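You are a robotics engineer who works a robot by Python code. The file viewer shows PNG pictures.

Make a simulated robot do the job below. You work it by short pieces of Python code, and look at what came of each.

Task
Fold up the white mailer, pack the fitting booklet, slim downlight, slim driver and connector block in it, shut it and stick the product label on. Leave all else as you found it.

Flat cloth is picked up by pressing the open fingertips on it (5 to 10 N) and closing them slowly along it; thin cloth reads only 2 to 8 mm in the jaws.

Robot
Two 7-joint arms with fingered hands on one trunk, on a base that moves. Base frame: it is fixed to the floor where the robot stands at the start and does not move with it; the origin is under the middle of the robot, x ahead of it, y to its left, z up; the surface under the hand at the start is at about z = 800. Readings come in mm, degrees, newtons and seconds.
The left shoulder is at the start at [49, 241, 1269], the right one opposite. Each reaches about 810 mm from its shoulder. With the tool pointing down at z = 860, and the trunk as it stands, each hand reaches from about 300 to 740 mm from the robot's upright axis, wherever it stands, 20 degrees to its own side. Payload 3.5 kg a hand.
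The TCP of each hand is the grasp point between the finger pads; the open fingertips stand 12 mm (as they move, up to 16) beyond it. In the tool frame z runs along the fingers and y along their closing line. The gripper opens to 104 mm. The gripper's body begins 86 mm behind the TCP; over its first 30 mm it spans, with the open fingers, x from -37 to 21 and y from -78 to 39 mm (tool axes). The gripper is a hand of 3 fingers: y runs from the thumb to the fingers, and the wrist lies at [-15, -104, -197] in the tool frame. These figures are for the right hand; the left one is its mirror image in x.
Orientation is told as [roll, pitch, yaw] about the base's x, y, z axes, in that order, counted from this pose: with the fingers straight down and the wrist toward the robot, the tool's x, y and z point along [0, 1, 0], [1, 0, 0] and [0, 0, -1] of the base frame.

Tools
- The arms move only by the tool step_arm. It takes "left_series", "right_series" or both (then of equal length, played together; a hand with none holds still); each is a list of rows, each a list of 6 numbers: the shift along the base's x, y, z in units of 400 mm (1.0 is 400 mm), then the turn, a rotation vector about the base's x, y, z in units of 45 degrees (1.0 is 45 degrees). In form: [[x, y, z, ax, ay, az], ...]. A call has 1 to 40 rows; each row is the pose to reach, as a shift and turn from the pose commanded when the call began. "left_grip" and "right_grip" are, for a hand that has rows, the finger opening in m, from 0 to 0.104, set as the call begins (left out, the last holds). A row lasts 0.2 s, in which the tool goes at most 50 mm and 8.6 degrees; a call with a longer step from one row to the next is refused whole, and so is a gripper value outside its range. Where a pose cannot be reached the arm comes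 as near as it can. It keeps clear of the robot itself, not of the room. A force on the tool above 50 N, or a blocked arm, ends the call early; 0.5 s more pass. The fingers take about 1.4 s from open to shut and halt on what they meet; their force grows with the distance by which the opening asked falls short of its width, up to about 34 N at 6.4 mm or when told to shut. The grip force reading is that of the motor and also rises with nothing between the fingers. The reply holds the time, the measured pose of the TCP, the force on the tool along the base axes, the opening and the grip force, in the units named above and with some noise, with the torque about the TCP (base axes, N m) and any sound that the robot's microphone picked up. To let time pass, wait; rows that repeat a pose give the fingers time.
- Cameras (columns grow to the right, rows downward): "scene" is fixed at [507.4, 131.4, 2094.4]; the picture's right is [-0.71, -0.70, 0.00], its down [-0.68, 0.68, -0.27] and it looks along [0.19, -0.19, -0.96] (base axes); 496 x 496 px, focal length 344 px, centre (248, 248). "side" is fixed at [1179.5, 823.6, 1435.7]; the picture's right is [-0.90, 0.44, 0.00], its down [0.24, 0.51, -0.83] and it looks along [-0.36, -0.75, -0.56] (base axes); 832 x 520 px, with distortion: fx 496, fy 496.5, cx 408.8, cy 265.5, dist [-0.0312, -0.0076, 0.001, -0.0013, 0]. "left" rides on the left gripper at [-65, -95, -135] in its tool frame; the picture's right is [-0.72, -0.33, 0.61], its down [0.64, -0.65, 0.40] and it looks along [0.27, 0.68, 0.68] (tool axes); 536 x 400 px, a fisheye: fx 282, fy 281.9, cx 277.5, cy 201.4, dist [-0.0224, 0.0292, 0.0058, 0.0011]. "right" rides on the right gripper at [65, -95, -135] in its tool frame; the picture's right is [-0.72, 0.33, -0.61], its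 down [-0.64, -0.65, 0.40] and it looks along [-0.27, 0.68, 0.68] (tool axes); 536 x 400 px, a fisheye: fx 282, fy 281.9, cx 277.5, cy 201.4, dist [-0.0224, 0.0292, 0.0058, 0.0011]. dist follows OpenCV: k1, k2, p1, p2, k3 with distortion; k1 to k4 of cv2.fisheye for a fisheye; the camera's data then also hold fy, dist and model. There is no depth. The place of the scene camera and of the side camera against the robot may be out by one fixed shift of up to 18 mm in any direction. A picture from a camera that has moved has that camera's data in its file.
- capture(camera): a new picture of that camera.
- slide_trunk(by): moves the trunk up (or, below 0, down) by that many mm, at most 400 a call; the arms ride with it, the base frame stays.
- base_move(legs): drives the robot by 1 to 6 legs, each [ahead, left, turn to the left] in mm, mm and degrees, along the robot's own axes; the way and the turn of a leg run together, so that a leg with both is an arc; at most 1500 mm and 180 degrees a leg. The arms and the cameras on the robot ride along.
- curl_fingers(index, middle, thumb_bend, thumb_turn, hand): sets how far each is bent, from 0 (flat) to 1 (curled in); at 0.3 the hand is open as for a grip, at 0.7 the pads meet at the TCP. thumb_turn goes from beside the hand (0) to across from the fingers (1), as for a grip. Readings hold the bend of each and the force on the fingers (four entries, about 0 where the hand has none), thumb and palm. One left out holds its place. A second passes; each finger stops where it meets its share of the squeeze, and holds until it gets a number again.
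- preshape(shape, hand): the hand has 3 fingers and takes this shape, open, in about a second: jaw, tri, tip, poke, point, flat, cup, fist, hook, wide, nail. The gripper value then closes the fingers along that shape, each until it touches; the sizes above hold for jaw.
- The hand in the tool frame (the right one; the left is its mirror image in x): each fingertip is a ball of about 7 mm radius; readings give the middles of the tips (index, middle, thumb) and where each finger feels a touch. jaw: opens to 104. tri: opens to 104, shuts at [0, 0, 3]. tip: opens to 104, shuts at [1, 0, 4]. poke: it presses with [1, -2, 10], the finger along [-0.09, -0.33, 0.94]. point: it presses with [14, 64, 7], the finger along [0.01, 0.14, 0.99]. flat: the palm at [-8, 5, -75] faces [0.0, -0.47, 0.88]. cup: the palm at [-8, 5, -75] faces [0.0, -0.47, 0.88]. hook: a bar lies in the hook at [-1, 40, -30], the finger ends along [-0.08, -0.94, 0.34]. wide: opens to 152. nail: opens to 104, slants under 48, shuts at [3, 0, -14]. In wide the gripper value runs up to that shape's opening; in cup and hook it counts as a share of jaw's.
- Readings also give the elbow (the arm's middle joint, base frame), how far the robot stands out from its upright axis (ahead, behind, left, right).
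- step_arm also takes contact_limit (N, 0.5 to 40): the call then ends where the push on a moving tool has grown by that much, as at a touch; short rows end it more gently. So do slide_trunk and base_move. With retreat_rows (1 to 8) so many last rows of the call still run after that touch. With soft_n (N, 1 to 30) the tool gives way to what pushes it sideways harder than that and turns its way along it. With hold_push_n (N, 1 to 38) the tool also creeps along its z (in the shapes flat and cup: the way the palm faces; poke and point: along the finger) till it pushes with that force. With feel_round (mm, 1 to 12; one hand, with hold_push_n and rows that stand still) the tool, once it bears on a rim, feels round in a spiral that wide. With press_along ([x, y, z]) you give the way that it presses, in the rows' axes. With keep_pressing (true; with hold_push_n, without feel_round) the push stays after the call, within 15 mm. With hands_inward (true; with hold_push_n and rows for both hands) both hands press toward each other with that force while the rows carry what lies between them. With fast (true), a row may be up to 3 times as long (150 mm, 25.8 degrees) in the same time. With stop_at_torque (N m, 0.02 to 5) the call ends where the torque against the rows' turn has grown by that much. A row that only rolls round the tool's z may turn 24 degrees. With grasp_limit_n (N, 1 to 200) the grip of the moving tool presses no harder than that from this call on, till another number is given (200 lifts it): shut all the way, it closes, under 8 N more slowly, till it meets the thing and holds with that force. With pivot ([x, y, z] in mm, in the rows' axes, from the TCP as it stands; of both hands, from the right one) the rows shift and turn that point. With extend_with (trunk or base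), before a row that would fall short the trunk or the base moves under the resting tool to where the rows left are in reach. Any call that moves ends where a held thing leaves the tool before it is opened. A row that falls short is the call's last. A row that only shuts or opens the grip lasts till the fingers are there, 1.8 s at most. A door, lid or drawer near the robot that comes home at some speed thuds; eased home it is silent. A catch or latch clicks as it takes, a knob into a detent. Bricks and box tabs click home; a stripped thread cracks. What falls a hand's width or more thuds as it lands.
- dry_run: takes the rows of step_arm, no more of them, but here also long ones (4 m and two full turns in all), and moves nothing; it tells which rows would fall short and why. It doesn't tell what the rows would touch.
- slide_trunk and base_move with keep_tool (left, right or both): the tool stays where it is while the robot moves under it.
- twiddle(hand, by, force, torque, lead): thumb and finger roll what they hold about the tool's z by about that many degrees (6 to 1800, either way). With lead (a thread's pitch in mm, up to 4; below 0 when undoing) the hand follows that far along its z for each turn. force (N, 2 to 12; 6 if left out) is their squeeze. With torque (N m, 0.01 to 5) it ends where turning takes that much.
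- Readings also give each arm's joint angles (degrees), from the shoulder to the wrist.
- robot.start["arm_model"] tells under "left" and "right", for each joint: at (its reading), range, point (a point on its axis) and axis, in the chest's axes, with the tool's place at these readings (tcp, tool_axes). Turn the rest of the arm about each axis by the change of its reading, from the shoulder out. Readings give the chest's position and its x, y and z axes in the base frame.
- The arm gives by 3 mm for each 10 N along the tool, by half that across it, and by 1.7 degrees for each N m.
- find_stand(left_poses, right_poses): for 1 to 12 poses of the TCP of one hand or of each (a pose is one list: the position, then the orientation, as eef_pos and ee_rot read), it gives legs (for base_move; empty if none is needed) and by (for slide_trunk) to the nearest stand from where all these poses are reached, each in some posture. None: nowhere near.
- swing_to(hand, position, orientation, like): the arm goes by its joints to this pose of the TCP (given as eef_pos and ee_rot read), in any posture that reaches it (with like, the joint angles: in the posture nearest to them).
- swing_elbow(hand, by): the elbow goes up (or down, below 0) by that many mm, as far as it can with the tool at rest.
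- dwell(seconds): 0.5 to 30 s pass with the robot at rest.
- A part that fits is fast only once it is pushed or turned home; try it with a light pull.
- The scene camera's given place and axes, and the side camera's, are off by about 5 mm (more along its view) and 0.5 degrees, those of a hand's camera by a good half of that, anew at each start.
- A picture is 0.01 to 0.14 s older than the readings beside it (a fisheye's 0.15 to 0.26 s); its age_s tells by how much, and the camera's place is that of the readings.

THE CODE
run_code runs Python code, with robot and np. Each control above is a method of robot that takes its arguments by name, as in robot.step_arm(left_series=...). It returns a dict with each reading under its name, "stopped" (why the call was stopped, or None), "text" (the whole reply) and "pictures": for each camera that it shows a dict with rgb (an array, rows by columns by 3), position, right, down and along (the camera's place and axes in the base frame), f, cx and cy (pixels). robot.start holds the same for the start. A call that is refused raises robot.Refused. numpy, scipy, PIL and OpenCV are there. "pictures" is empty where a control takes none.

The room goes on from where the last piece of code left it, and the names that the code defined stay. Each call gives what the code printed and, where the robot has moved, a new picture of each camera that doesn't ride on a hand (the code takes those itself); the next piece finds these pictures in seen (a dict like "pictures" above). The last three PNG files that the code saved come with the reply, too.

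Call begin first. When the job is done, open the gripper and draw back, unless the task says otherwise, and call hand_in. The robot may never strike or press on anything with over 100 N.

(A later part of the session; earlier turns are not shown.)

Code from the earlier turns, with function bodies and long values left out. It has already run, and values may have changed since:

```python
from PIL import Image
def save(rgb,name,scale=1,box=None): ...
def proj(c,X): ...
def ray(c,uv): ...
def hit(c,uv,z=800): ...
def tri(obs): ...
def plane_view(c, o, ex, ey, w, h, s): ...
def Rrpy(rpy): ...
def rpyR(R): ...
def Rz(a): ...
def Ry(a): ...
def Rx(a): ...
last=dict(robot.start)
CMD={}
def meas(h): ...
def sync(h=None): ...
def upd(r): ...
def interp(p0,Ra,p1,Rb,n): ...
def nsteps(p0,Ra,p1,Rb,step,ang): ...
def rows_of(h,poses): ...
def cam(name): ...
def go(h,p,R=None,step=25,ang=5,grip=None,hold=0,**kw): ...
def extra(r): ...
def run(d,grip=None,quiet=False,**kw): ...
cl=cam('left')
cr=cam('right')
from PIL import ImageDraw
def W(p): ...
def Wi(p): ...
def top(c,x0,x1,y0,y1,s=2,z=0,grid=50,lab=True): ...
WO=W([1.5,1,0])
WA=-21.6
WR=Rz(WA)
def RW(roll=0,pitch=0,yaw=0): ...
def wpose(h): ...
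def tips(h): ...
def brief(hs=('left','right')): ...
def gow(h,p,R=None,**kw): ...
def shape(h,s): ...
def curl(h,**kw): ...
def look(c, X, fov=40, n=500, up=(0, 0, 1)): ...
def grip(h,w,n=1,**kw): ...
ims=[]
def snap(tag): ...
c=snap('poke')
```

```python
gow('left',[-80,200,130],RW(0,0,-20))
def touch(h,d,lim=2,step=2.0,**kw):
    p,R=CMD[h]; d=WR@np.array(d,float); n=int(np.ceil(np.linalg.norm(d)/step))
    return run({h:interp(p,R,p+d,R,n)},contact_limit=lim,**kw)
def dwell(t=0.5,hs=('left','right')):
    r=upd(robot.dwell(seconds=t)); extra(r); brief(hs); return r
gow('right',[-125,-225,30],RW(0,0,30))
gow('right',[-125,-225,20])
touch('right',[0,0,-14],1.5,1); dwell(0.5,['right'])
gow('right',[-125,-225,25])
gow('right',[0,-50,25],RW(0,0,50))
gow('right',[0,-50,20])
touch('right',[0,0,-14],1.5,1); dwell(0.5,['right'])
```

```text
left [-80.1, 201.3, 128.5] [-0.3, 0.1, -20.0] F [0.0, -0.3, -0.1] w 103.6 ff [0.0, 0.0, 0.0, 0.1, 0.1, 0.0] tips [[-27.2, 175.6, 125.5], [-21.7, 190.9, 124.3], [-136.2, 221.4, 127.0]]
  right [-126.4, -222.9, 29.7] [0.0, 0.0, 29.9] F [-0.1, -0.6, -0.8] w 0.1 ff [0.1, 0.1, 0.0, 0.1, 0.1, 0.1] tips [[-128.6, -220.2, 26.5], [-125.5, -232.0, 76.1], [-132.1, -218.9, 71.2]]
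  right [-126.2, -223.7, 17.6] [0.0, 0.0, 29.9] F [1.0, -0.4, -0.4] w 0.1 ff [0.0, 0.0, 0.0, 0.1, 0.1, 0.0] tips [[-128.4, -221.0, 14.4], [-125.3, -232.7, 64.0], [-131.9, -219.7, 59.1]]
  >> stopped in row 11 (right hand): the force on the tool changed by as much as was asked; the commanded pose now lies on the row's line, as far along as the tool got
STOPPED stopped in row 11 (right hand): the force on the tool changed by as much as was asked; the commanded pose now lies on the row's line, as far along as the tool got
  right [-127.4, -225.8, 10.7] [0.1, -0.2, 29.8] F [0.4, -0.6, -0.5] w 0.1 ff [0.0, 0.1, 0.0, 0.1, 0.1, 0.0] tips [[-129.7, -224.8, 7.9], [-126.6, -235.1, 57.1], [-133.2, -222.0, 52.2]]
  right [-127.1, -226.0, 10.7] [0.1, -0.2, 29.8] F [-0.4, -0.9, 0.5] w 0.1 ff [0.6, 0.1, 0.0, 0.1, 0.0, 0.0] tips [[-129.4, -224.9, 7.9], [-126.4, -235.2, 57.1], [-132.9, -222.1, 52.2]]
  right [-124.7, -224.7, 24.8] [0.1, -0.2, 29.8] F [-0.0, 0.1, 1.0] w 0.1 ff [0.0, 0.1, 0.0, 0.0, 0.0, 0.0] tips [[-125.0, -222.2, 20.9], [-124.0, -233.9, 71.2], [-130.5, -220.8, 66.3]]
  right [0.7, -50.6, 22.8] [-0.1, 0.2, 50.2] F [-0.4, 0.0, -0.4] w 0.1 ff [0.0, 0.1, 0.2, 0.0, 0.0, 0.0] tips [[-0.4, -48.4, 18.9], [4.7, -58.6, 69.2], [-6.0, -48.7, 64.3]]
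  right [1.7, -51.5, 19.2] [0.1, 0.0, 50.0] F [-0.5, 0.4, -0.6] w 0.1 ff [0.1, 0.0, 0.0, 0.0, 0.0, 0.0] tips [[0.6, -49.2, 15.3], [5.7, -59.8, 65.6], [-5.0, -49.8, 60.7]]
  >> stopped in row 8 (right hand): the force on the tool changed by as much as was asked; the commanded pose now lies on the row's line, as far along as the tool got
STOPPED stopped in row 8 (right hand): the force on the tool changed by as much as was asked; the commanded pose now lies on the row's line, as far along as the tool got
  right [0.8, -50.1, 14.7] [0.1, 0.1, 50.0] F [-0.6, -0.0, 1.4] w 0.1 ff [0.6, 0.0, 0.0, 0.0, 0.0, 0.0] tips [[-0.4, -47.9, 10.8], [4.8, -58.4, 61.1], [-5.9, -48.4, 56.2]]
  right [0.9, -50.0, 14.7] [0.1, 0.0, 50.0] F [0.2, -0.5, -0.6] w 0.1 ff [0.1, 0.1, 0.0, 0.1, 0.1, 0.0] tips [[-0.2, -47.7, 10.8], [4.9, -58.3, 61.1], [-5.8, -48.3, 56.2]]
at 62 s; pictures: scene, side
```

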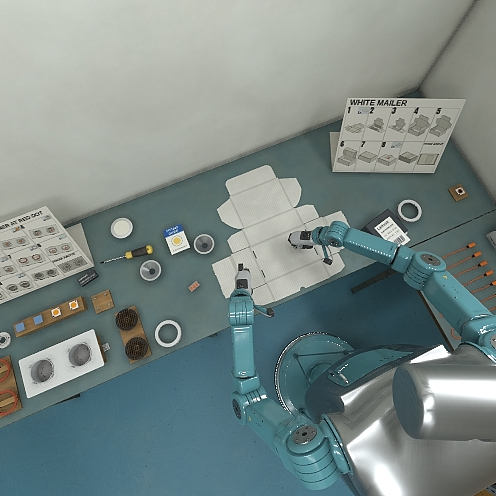

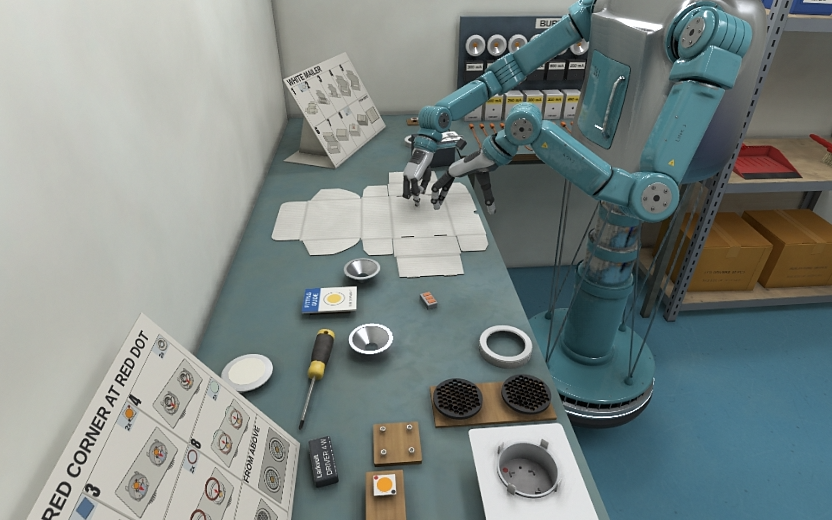

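```python
gow('right',[0,-50,11.0],step=1,hold=2)
gow('left',[-140,60,60],RW(0,0,0))
shape('left','nail'); grip('left',45); print(last['left_bend'],last['left_fingertips'])
curl('left',index=0.0,middle=0.0); print(last['left_bend'],last['left_fingertips'])
brief()
cl=cam('left');cr=cam('right')
save(cl['rgb'],'a.png',2);save(cr['rgb'],'b.png',2)
```

```text
right [1.5, -48.7, 13.2] [0.0, -0.1, 50.1] F [1.5, -0.3, 3.9] w 0.1 ff [5.0, 0.0, 0.1, 0.0, 0.0, 0.1] tips [[-0.4, -47.9, 10.0], [5.3, -57.0, 59.6], [-5.3, -47.0, 54.7]]
  left [-141.4, 59.5, 60.9] [-0.3, 0.1, 0.0] F [0.2, 0.5, -0.4] w 103.6 ff [0.0, 0.1, 0.1, 0.1, 0.0, 0.1] tips [[-82.9, 53.5, 57.9], [-83.0, 69.8, 56.7], [-201.0, 59.2, 59.4]]
[0.62, 0.93, 0.4, 1.0] [[-1.1, 28.2, -14.3], [9.5, -4.2, -47.2], [-1.0, -29.8, -14.8]]
[0.25, 0.65, 0.4, 1.0] [[-8.9, 70.9, -10.5], [10.1, 24.8, -11.0], [-1.0, -29.8, -14.8]]
  left [-139.8, 60.2, 61.3] [-0.4, 0.0, -0.1] F [-0.2, -0.3, 0.0] w 86.4 ff [0.1, 0.1, 0.0, 0.0, 0.0, 0.0] tips [[-68.9, 51.2, 71.9], [-115.0, 70.3, 72.2], [-169.6, 59.3, 76.1]]
  right [1.1, -49.9, 14.9] [0.1, 0.0, 50.1] F [-2.6, -1.6, 6.2] w 0.1 ff [6.4, 0.0, 0.0, 0.0, 0.0, 0.1] tips [[-1.0, -48.2, 11.6], [5.1, -58.2, 61.3], [-5.6, -48.2, 56.4]]
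at 70 s; pictures: scene, side, a.png, b.png
```

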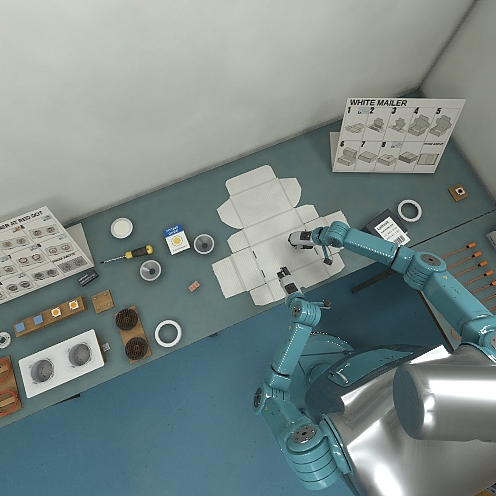

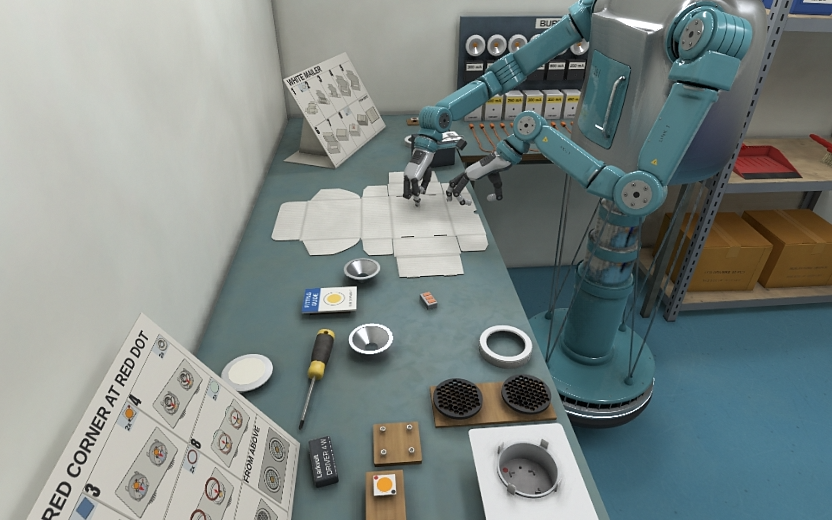

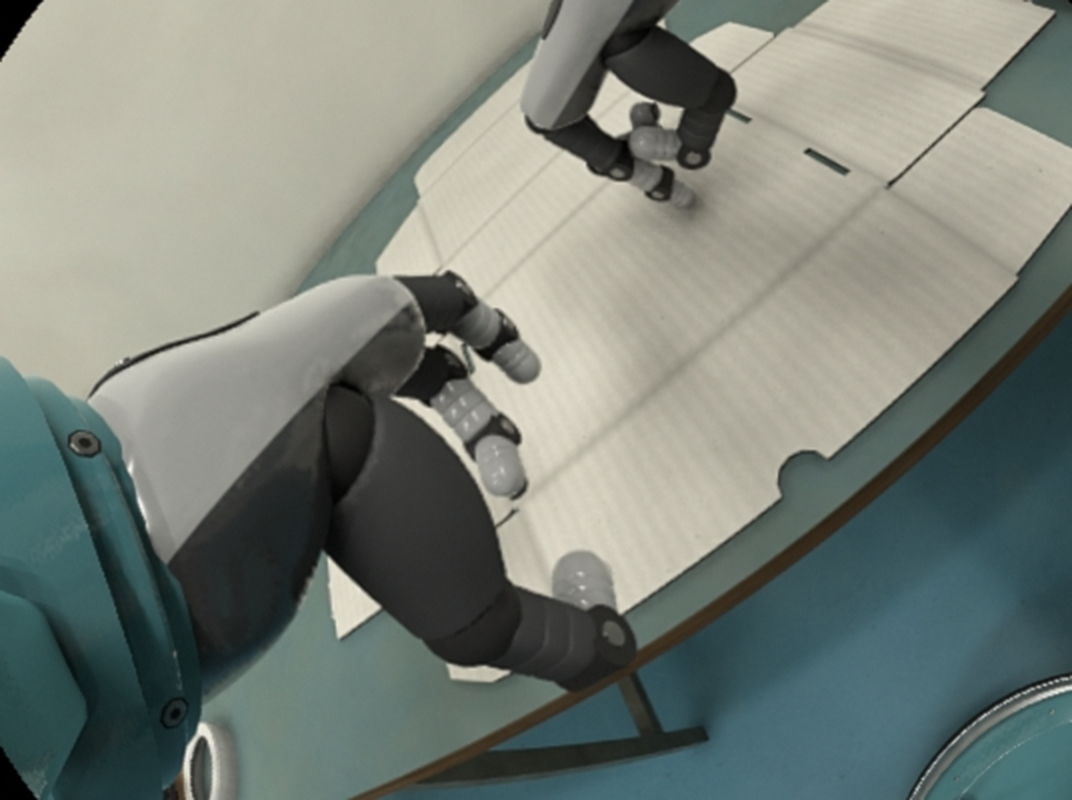

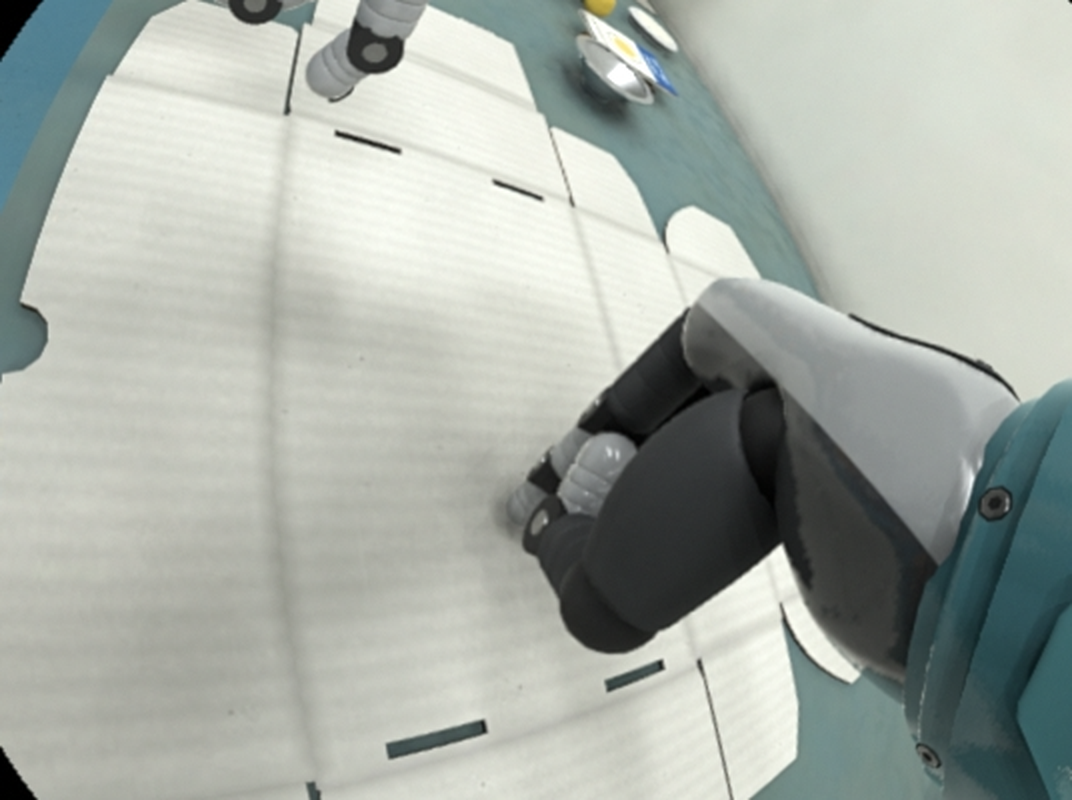

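```python
curl('left',index=0.0,middle=0.0);curl('left',index=0.0,middle=0.0); print(last['left_bend'],last['left_fingertips'])
gow('left',[-137,60,5],RW(0,0,0))
touch('left',[0,0,-14],1.5,1); dwell(0.5,['left'])
cl=cam('left'); save(cl['rgb'],'a.png',2)
```

```text
[0.0, 0.01, 0.4, 1.0] [[-10.9, 96.3, -24.3], [10.2, 105.1, -18.6], [-1.0, -29.8, -14.8]]
  left [-138.3, 61.1, 4.1] [-0.4, 0.0, -0.1] F [-0.5, 0.4, -0.4] w 112.6 ff [0.0, 0.0, 0.1, 0.1, 0.1, 0.1] tips [[-42.0, 50.2, 28.5], [-31.8, 71.5, 23.3], [-168.1, 60.2, 18.9]]
  >> stopped in row 12 (left hand): the force on the tool changed by as much as was asked; the commanded pose now lies on the row's line, as far along as the tool got
STOPPED stopped in row 12 (left hand): the force on the tool changed by as much as was asked; the commanded pose now lies on the row's line, as far along as the tool got
  left [-136.3, 60.8, -6.2] [-0.4, 0.1, -0.1] F [-0.7, 0.4, 0.6] w 112.6 ff [0.0, 0.0, 0.0, 0.0, 0.2, 0.0] tips [[-40.0, 49.9, 18.0], [-29.9, 71.2, 12.8], [-166.1, 59.9, 8.7]]
  left [-137.1, 62.6, -6.4] [-0.4, 0.0, -0.1] F [0.1, 0.3, 0.3] w 112.6 ff [0.0, 0.0, 0.1, 0.0, 0.0, 0.0] tips [[-40.9, 51.7, 18.0], [-30.7, 73.1, 12.8], [-166.9, 61.8, 8.4]]
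at 77 s; pictures: scene, side, a.png
```

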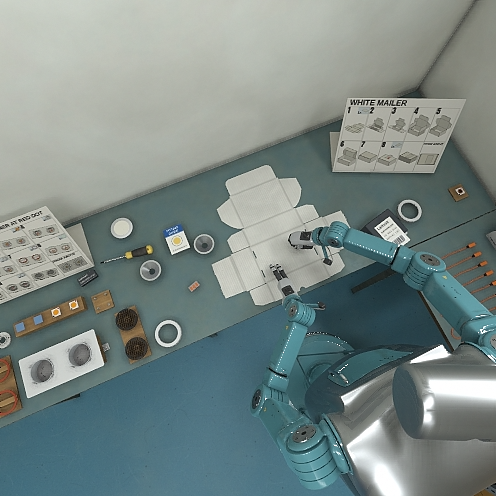

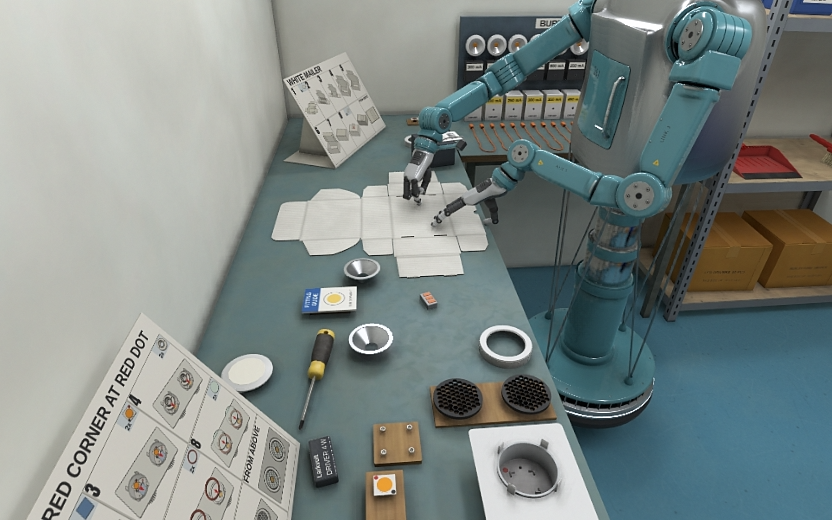

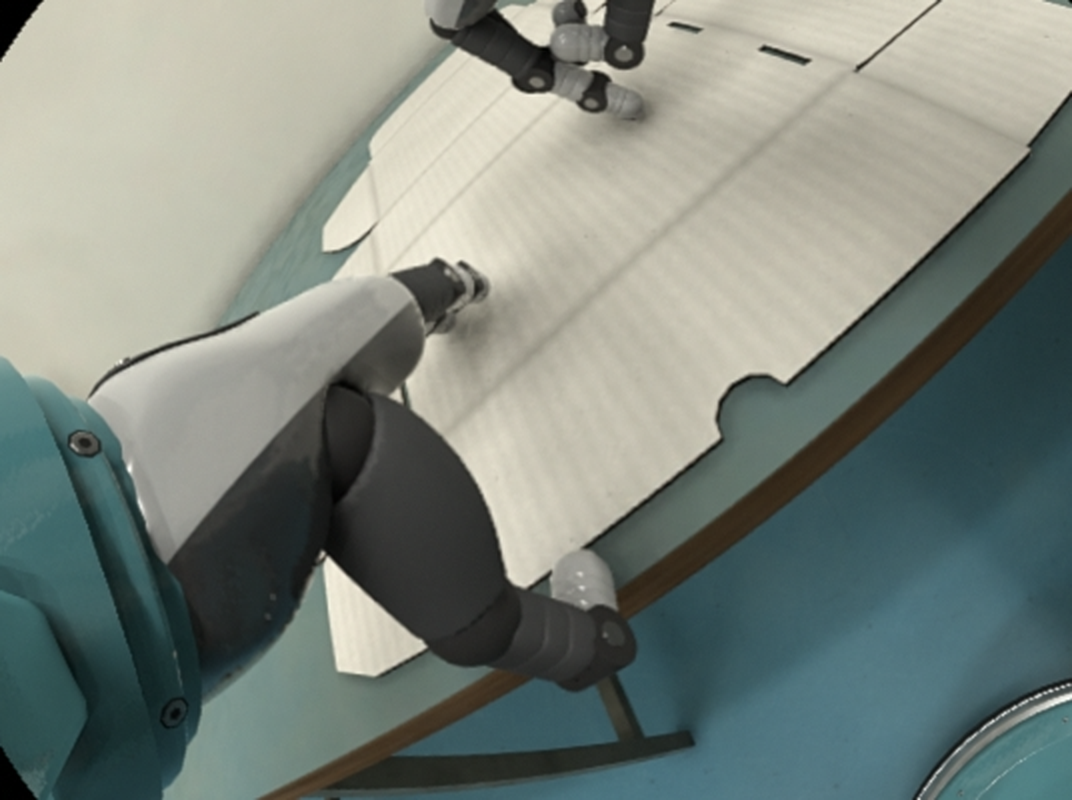

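```python
ims=[]
for x in [-134,-130,-126,-122,-118]:
    gow('left',[x,61,-8.0],step=1.5,hold=1)
    c=cam('left'); ims.append(c['rgb'][220:380,200:400])
    if abs((np.array(last['left_ft_force'])@WR)[0])>6: break
brief(['right'])
save(np.hstack(ims),'a.png',1.6)
```

```text
left [-134.9, 61.8, -6.8] [-0.4, 0.1, -0.1] F [-1.2, 1.0, 4.6] w 112.6 ff [0.0, 0.0, 0.0, 0.1, 4.7, 0.0] tips [[-38.6, 50.9, 17.4], [-28.4, 72.2, 12.2], [-164.8, 62.2, 8.2]]
  left [-130.7, 62.4, -6.6] [-0.4, 0.1, -0.1] F [-1.4, -0.0, 3.3] w 112.8 ff [0.0, 0.0, 0.0, 0.1, 2.9, 0.0] tips [[-34.4, 51.5, 17.6], [-24.2, 72.8, 12.4], [-161.3, 62.6, 7.6]]
  left [-127.2, 59.6, -5.9] [-0.3, 0.3, -0.1] F [-2.7, 1.4, 4.8] w 113.0 ff [0.0, 0.0, 0.1, 0.0, 5.8, 0.0] tips [[-30.8, 48.7, 18.0], [-20.7, 70.1, 12.8], [-157.8, 59.9, 8.4]]
  left [-124.9, 61.1, -6.0] [-0.3, 0.4, -0.1] F [-4.8, 1.1, 3.6] w 113.1 ff [0.1, 0.1, 0.1, 0.0, 5.4, 0.0] tips [[-28.5, 50.2, 17.7], [-18.4, 71.5, 12.5], [-155.4, 61.3, 8.3]]
  left [-120.2, 61.5, -6.6] [-0.3, 0.4, -0.1] F [-4.5, 0.4, 4.9] w 113.1 ff [0.0, 0.1, 0.0, 0.0, 6.7, 0.0] tips [[-23.8, 50.5, 17.1], [-13.7, 71.9, 11.9], [-150.7, 61.7, 7.7]]
  right [1.2, -49.3, 13.8] [-0.1, -0.1, 50.2] F [0.9, -0.7, 3.0] w 0.1 ff [3.5, 0.0, 0.1, 0.1, 0.0, 0.0] tips [[-0.8, -47.8, 10.8], [5.0, -57.6, 60.2], [-5.6, -47.1, 54.6]]
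at 83 s; pictures: scene, side, a.png
```

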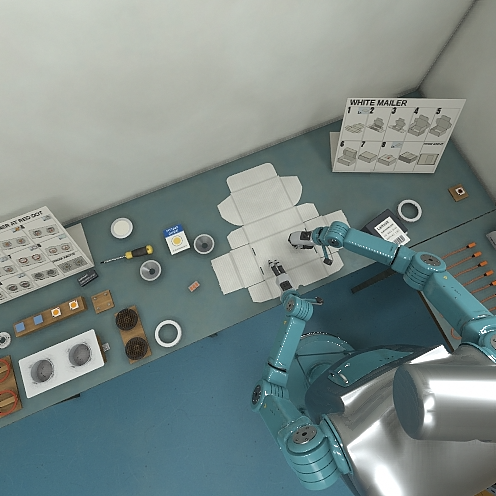

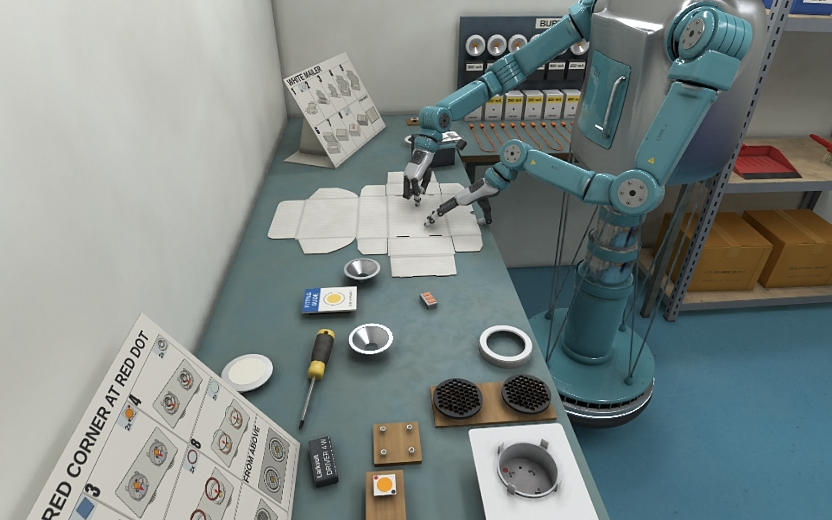

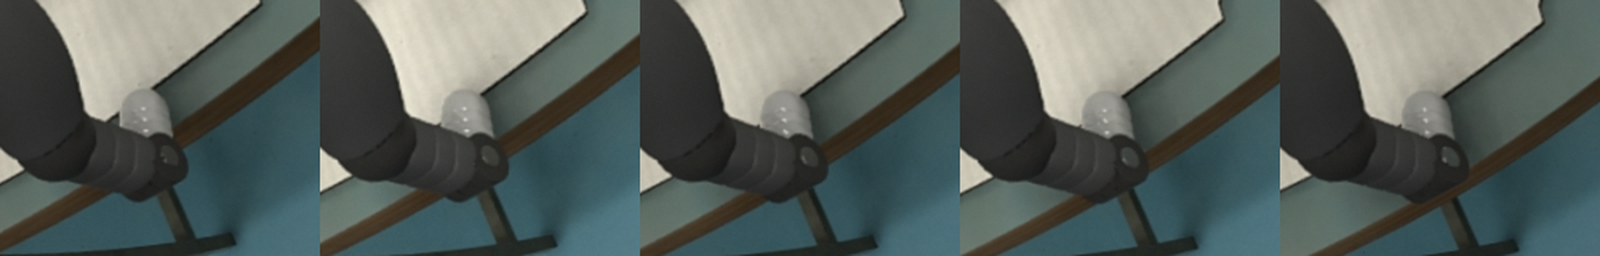

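```python
gow('left',[-118,61,2.0],step=1.5,hold=1)
cl=cam('left');cr=cam('right')
save(cl['rgb'],'a.png',2);save(cr['rgb'],'b.png',2)
```

```text
left [-118.6, 62.2, 2.6] [-0.4, 0.1, -0.1] F [-0.5, -0.4, -0.3] w 112.7 ff [0.0, 0.0, 0.0, 0.0, 0.0, 0.0] tips [[-22.3, 51.3, 26.8], [-12.1, 72.7, 21.6], [-149.0, 61.3, 17.7]]
at 85 s; pictures: scene, side, a.png, b.png
```

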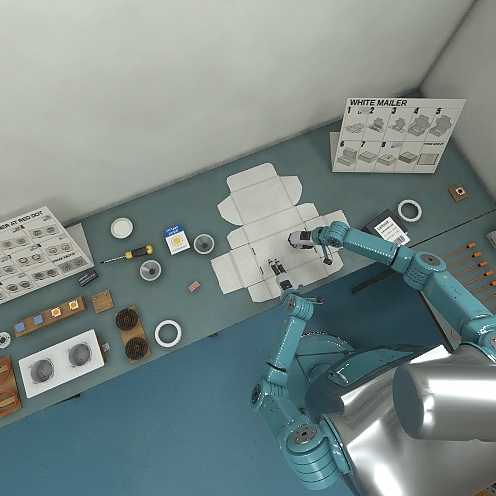

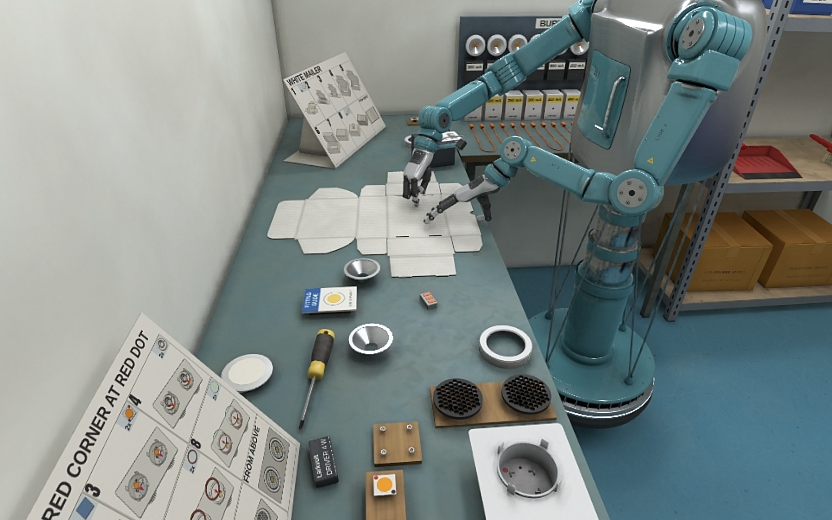

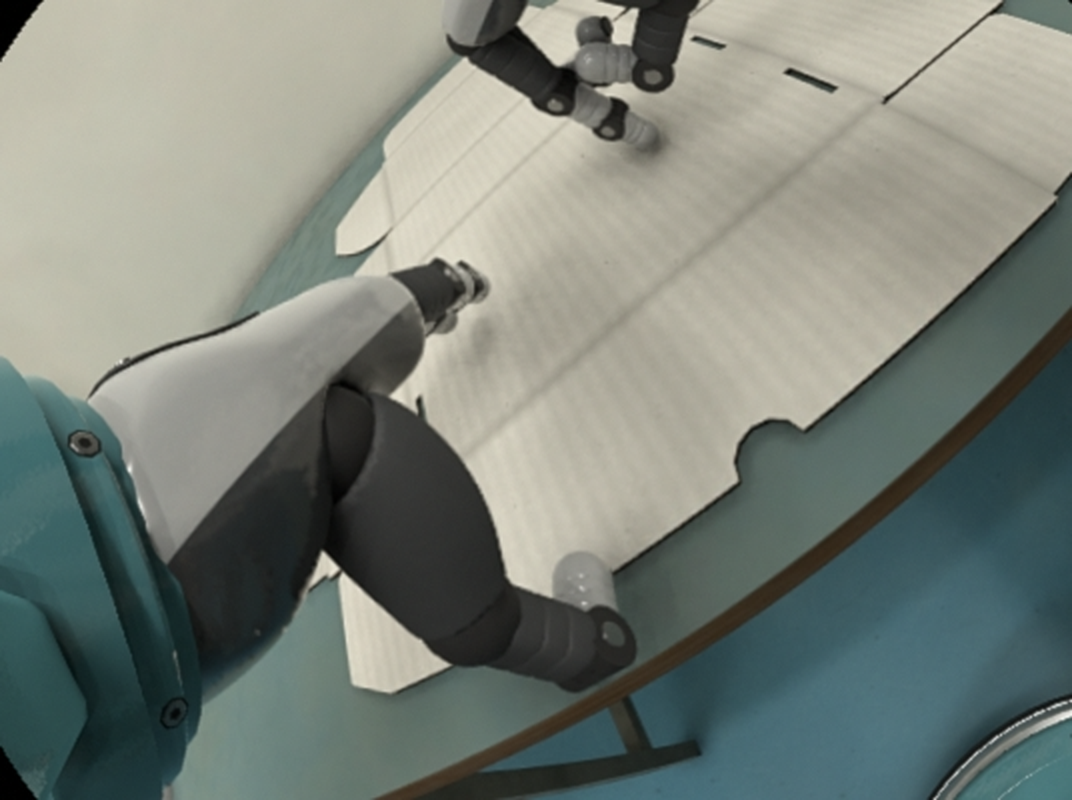

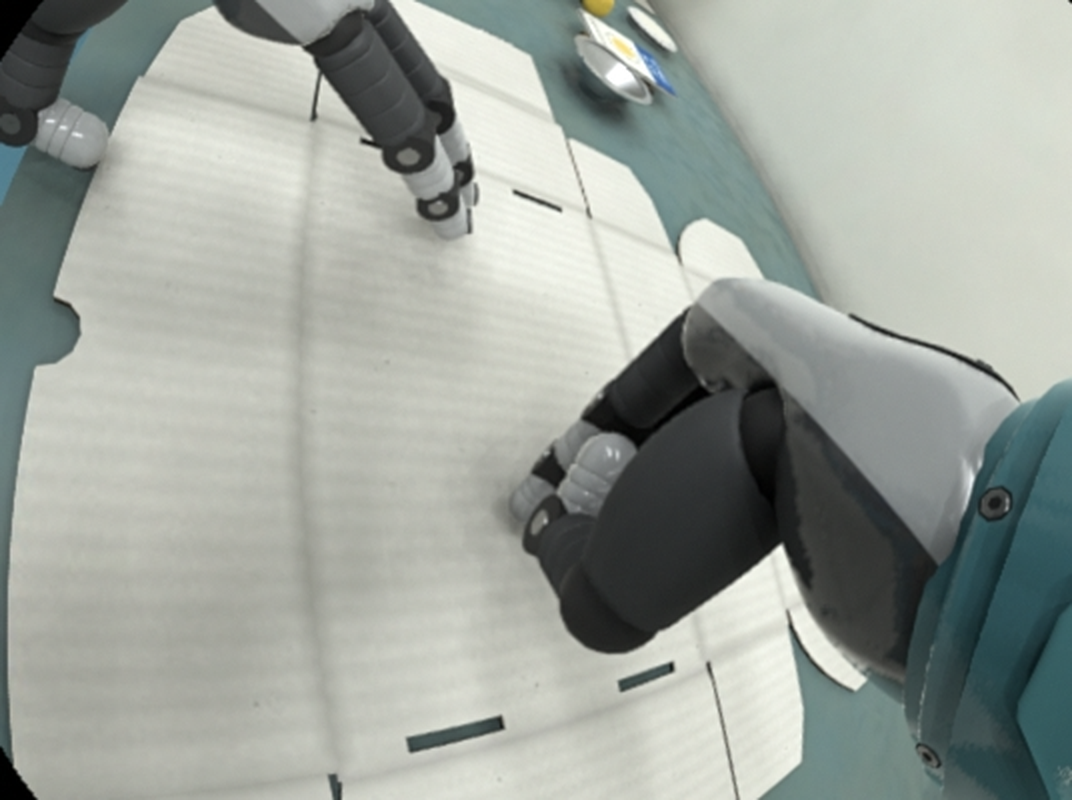

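```python
from scipy import ndimage as ndi
SL=np.array([[40.5,111],[-40.5,111],[40.5,-111],[-40.5,-111]])
BOX=np.array([0.,0,0])  # x,y,yaw in work frame
def B2W(p,box=None):
    b=BOX if box is None else box
    return np.asarray(p,float)@Rz(b[2]).T+[b[0],b[1],0]
def W2B(p,box=None):
    b=BOX if box is None else box
    return (np.asarray(p,float)-[b[0],b[1],0])@Rz(b[2])
def slots(c,box=None,rad=22):
    out=[]
    for i,s in enumerate(SL):
        q=B2W([s[0],s[1],2],box); S_=3
        im=plane_view(c,W(q+[rad+18,rad,0]),WR@[0,-1,0],WR@[-1,0,0],2*rad,2*rad+36,S_).astype(float).mean(2)
        m=im<0.62*np.median(im); lab,n=ndi.label(m)
        for k in range(1,n+1):
            yy,xx=np.nonzero(lab==k); a=len(yy)/S_**2
            if 40<a<200 and 26<np.ptp(yy)/S_<37 and np.ptp(xx)/S_<12 and yy.min()>0 and yy.max()<im.shape[0]-1:
                out.append((i,np.array([q[0]+rad+18-yy.mean()/S_,q[1]+rad-xx.mean()/S_])))
    return out
def fitbox(cs,box=None,rad=22):
    o=[x for c in cs for x in slots(c,box,rad)]
    print([(i,p.round(1).tolist()) for i,p in o])
    if len({i for i,p in o})<2: return None
    A=np.array([SL[i] for i,p in o]);Bq=np.array([p for i,p in o])
    a=A-A.mean(0);b=Bq-Bq.mean(0)
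    th=np.degrees(np.arctan2((a[:,0]*b[:,1]-a[:,1]*b[:,0]).sum(),(a*b).sum()))
    t=Bq.mean(0)-Rz(th)[:2,:2]@A.mean(0)
    return np.array([t[0],t[1],th])
BOX=fitbox([cl,cr],[8,0,-3]); print(BOX)
gow('left',[-140,50,12],step=10)
gow('right',[0,-50,30],step=10)
q=B2W([60,25,0]); gow('right',[q[0],q[1],25],RW(0,0,70)); gow('right',[q[0],q[1],6],step=3,hold=2)
```

```text
[(2, [47.0, -114.0]), (3, [-33.9, -111.7]), (0, [49.9, 105.6]), (2, [43.6, -113.9]), (3, [-35.2, -112.0])]
[ 7.61351362 -2.45214529 -1.22888832]
  left [-140.4, 49.5, 11.5] [-0.4, 0.1, -0.1] F [-0.6, 0.5, 0.0] w 112.7 ff [0.0, 0.1, 0.1, 0.1, 0.0, 0.0] tips [[-44.1, 38.6, 35.7], [-34.0, 59.9, 30.5], [-170.8, 48.5, 26.6]]
  right [0.5, -49.5, 32.0] [-0.0, 0.1, 50.1] F [1.1, -0.0, -0.3] w 0.1 ff [0.0, 0.0, 0.0, 0.0, 0.0, 0.1] tips [[0.1, -46.4, 28.8], [4.5, -57.7, 78.4], [-6.2, -47.2, 72.8]]
  >> right hand out of reach, approached as far as the arm can: row 3 (row 3: the arm is stretched; short by 6.0 mm and 1.0 degrees)
  right [36.7, -12.1, 27.0] [0.1, -0.1, 60.9] F [0.4, -0.0, 0.2] w 0.1 ff [0.0, 0.0, 0.0, 0.0, 0.0, 0.1] tips [[34.7, -10.4, 23.5], [42.1, -19.5, 73.4], [29.7, -11.2, 67.8]]
  >> right hand out of reach, approached as far as the arm can: row 2 (row 2: the arm is stretched; short by 6.0 mm and 0.0 degrees)
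  right [35.2, -10.6, 26.0] [0.0, 0.0, 60.8] F [0.3, -0.4, -1.5] w 0.1 ff [0.0, 0.0, 0.1, 0.0, 0.1, 0.0] tips [[33.3, -8.9, 22.5], [40.6, -17.9, 72.4], [28.2, -9.6, 66.8]]
at 89 s; pictures: scene, side
```

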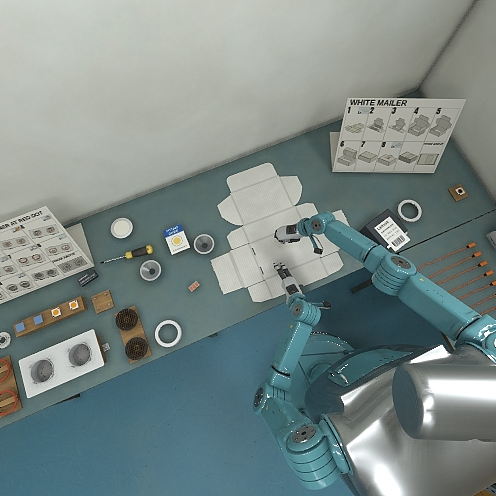

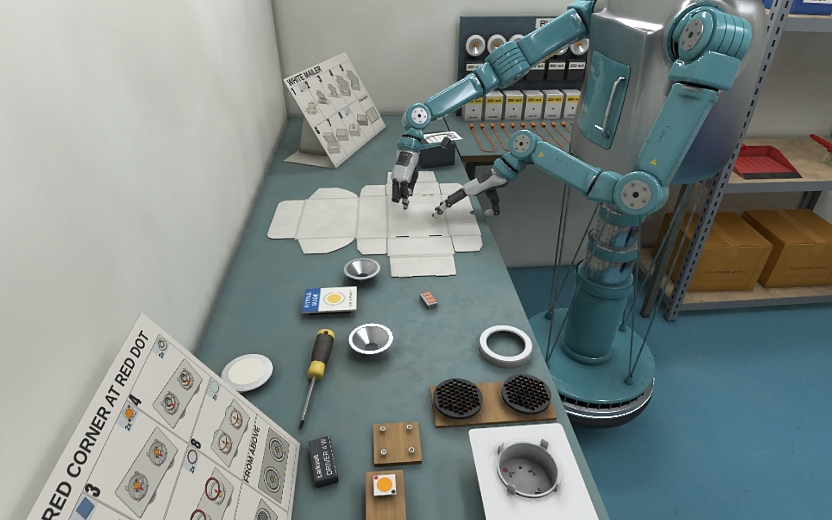

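```python
r=upd(robot.slide_trunk(by=-80,keep_tool='both')); extra(r); sync(); brief()
print(Wi(last['left_elbow']),Wi(last['right_elbow']),Wi(last['chest position']))
gow('right',[60,22,25],RW(0,0,60)); gow('right',[60,22,6],step=3,hold=2)
gow('left',[-128,26,5],RW(0,0,0),step=10)
gow('left',[-128,26,-7],step=2,hold=1)
for x in [-124,-121,-118,-115,-112]:
    gow('left',[x,26,-7],step=1.5,hold=1)
    if abs((np.array(last['left_ft_force'])@WR)[0])>4.5: break
gow('left',[x+1,26,4],step=1,hold=1)
brief(['right'])
cl=cam('left');cr=cam('right')
save(cl['rgb'],'a.png',2);save(cr['rgb'],'b.png',2)
```

```text
left [-140.7, 49.0, 13.2] [-0.3, 0.1, -0.1] F [-1.0, 0.3, -0.1] w 112.6 ff [0.0, 0.0, 0.0, 0.0, 0.0, 0.0] tips [[-44.4, 38.1, 37.4], [-34.2, 59.5, 32.3], [-171.1, 48.1, 28.3]]
  right [35.4, -10.7, 26.1] [0.0, 0.0, 60.8] F [-1.2, -0.5, 0.0] w 0.1 ff [0.0, 0.0, 0.1, 0.0, 0.0, 0.1] tips [[33.4, -9.1, 22.6], [40.8, -18.1, 72.5], [28.3, -9.8, 66.9]]
[-410.06853551  264.62439339  102.5       ] [-221.42234815 -280.29657886  254.2       ] [-513.83382326   -9.52595781  392.3       ]
  right [61.8, 21.9, 25.6] [0.1, 0.0, 60.1] F [0.5, 0.2, -0.4] w 0.1 ff [0.2, 0.1, 0.0, 0.1, 0.1, 0.0] tips [[59.9, 23.6, 22.1], [67.2, 14.4, 72.0], [54.9, 22.9, 66.4]]
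  right [62.6, 24.6, 11.7] [0.2, -0.4, 60.2] F [-0.5, -0.4, 8.5] w 0.1 ff [8.4, 0.0, 0.1, 0.1, 0.0, 0.0] tips [[59.0, 23.2, 9.2], [67.9, 16.8, 58.0], [55.7, 23.8, 52.8]]
  left [-128.0, 26.0, 4.5] [0.2, 0.0, -0.1] F [0.4, 0.4, -0.4] w 112.6 ff [0.1, 0.0, 0.0, 0.0, 0.0, 0.0] tips [[-31.7, 14.8, 28.8], [-21.6, 36.2, 23.8], [-158.4, 24.9, 19.5]]
  left [-129.1, 27.5, -6.2] [0.1, -0.1, -0.1] F [-0.5, 0.7, -0.2] w 112.4 ff [0.0, 0.0, 0.0, 0.1, 0.5, 0.1] tips [[-32.9, 16.4, 18.2], [-22.8, 37.8, 13.3], [-159.0, 26.7, 8.3]]
  left [-124.9, 28.3, -6.5] [0.1, -0.1, -0.1] F [-0.9, -0.4, 1.6] w 112.4 ff [0.0, 0.0, 0.0, 0.1, 1.3, 0.1] tips [[-28.7, 17.2, 17.9], [-18.6, 38.6, 13.0], [-154.8, 27.5, 8.0]]
  left [-121.5, 26.6, -5.8] [0.1, 0.0, -0.1] F [-0.7, -0.3, 1.4] w 112.4 ff [0.0, 0.1, 0.0, 0.1, 1.2, 0.1] tips [[-25.2, 15.5, 18.5], [-15.1, 36.9, 13.5], [-151.3, 25.9, 8.8]]
  left [-120.6, 27.5, -7.6] [0.1, 0.0, -0.1] F [-1.0, -0.3, 1.5] w 112.7 ff [0.0, 0.1, 0.0, 0.1, 2.6, 0.1] tips [[-24.3, 16.4, 16.7], [-14.1, 37.8, 11.7], [-151.6, 26.6, 7.1]]
  left [-118.0, 27.6, -6.4] [0.1, 0.1, -0.3] F [-5.9, -0.2, 5.2] w 113.5 ff [0.0, 0.0, 0.0, 0.1, 8.5, 0.0] tips [[-21.7, 16.1, 17.7], [-11.5, 37.5, 12.7], [-150.0, 26.5, 8.0]]
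  left [-116.1, 27.4, 1.4] [0.2, 0.0, -0.3] F [-3.6, -0.1, -0.8] w 113.8 ff [0.1, 0.0, 0.1, 0.0, 3.2, 0.0] tips [[-19.8, 15.9, 25.7], [-9.6, 37.3, 20.7], [-148.1, 26.3, 15.7]]
  right [62.3, 23.1, 14.1] [0.1, -0.6, 60.1] F [-0.6, -0.7, 11.0] w 0.1 ff [11.2, 0.1, 0.0, 0.1, 0.1, 0.0] tips [[61.9, 26.7, 10.4], [67.5, 15.2, 60.4], [55.2, 22.8, 55.2]]
at 103 s; pictures: scene, side, a.png, b.png
```

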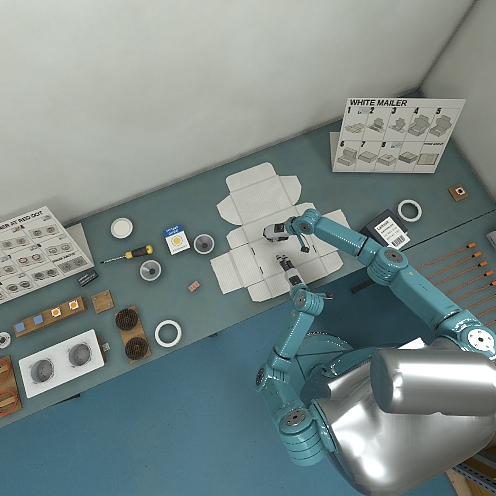

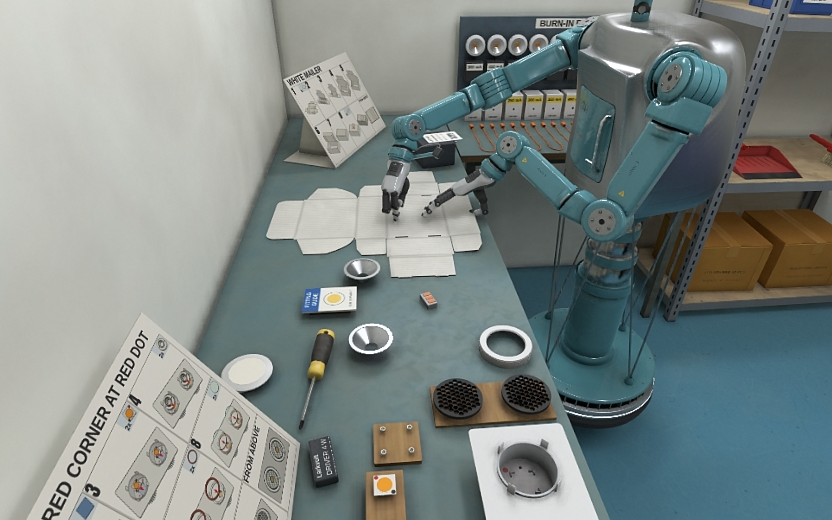

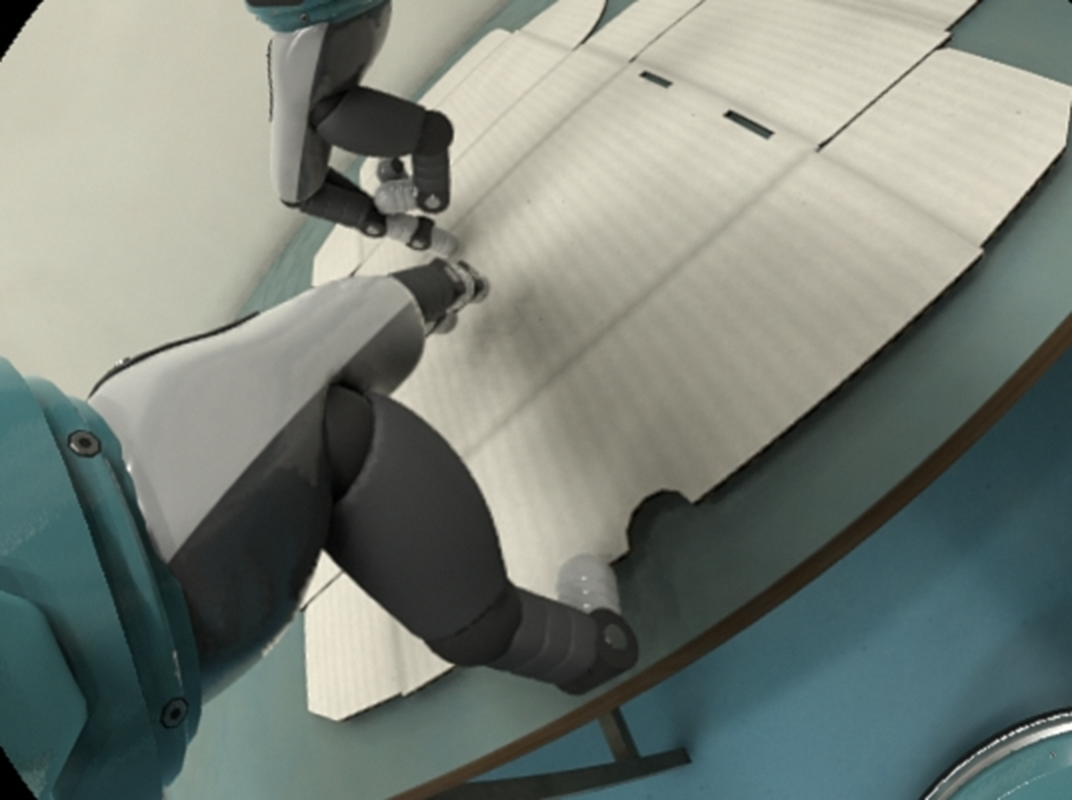

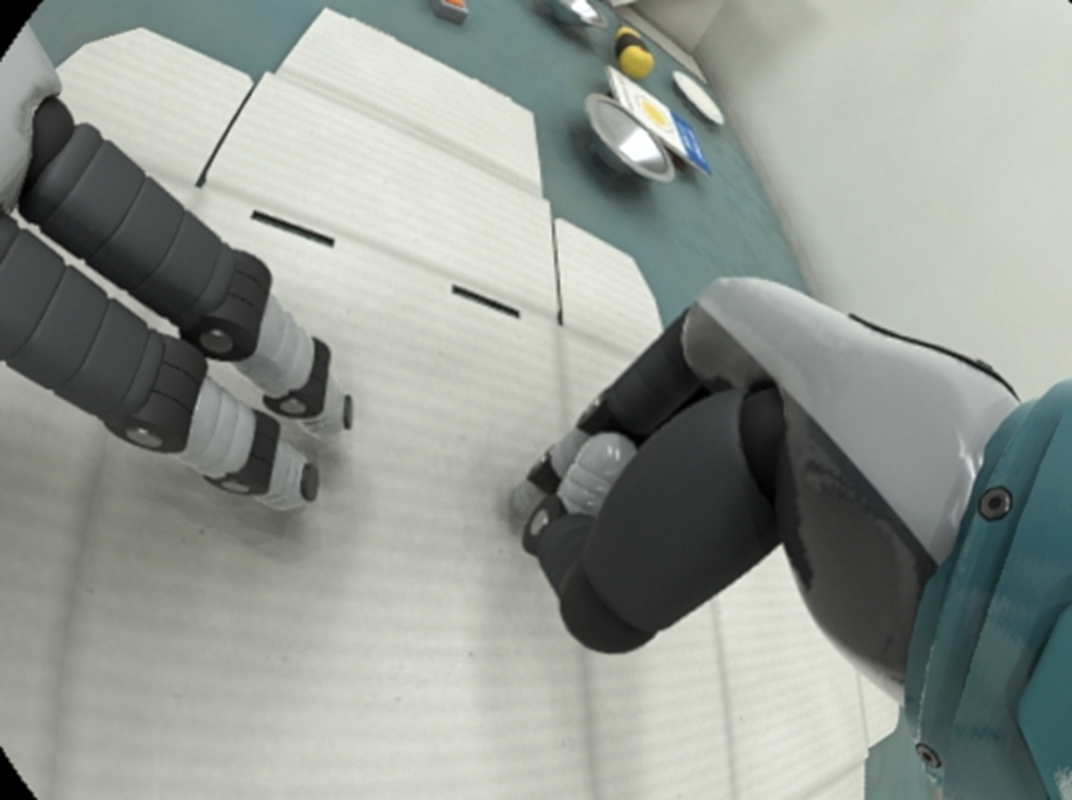

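```python
# thumb tip offset in tool frame
def thumbgo(h,tip,R=None,off=(0,-30,-14.8),**kw):
    R=CMD[h][1] if R is None else R
    return go(h,W(tip)-R@np.array(off,float),R,**kw)
for th in [12,18,24]:
    t=np.radians(th); 
    thumbgo('left',[-67-77*np.cos(t),26,8+77*np.sin(t)],step=2,hold=1)
cl=cam('left');cr=cam('right');cs=cam('side')
save(cl['rgb'],'a.png',2);save(look(cs,[-40,0,30],24,800),'b.png')
```

```text
left [-112.5, 26.9, 8.7] [0.1, -0.1, -0.1] F [-0.4, -0.7, 0.4] w 112.9 ff [0.0, 0.0, 0.1, 0.0, 0.0, 0.0] tips [[-16.3, 15.7, 33.1], [-6.2, 37.1, 28.2], [-144.3, 26.1, 23.0]]
  left [-109.4, 26.4, 17.2] [0.1, -0.1, -0.1] F [0.2, -0.3, -0.4] w 112.9 ff [0.0, 0.0, 0.0, 0.0, 0.0, 0.0] tips [[-13.1, 15.3, 41.6], [-3.0, 36.7, 36.7], [-141.1, 25.6, 31.5]]
  left [-107.4, 26.6, 21.9] [0.1, -0.1, -0.1] F [0.4, -0.1, 0.0] w 112.9 ff [0.0, 0.1, 0.1, 0.1, 0.1, 0.1] tips [[-11.2, 15.5, 46.3], [-1.0, 36.9, 41.4], [-139.1, 25.9, 36.2]]
at 107 s; pictures: scene, side, a.png, b.png
```

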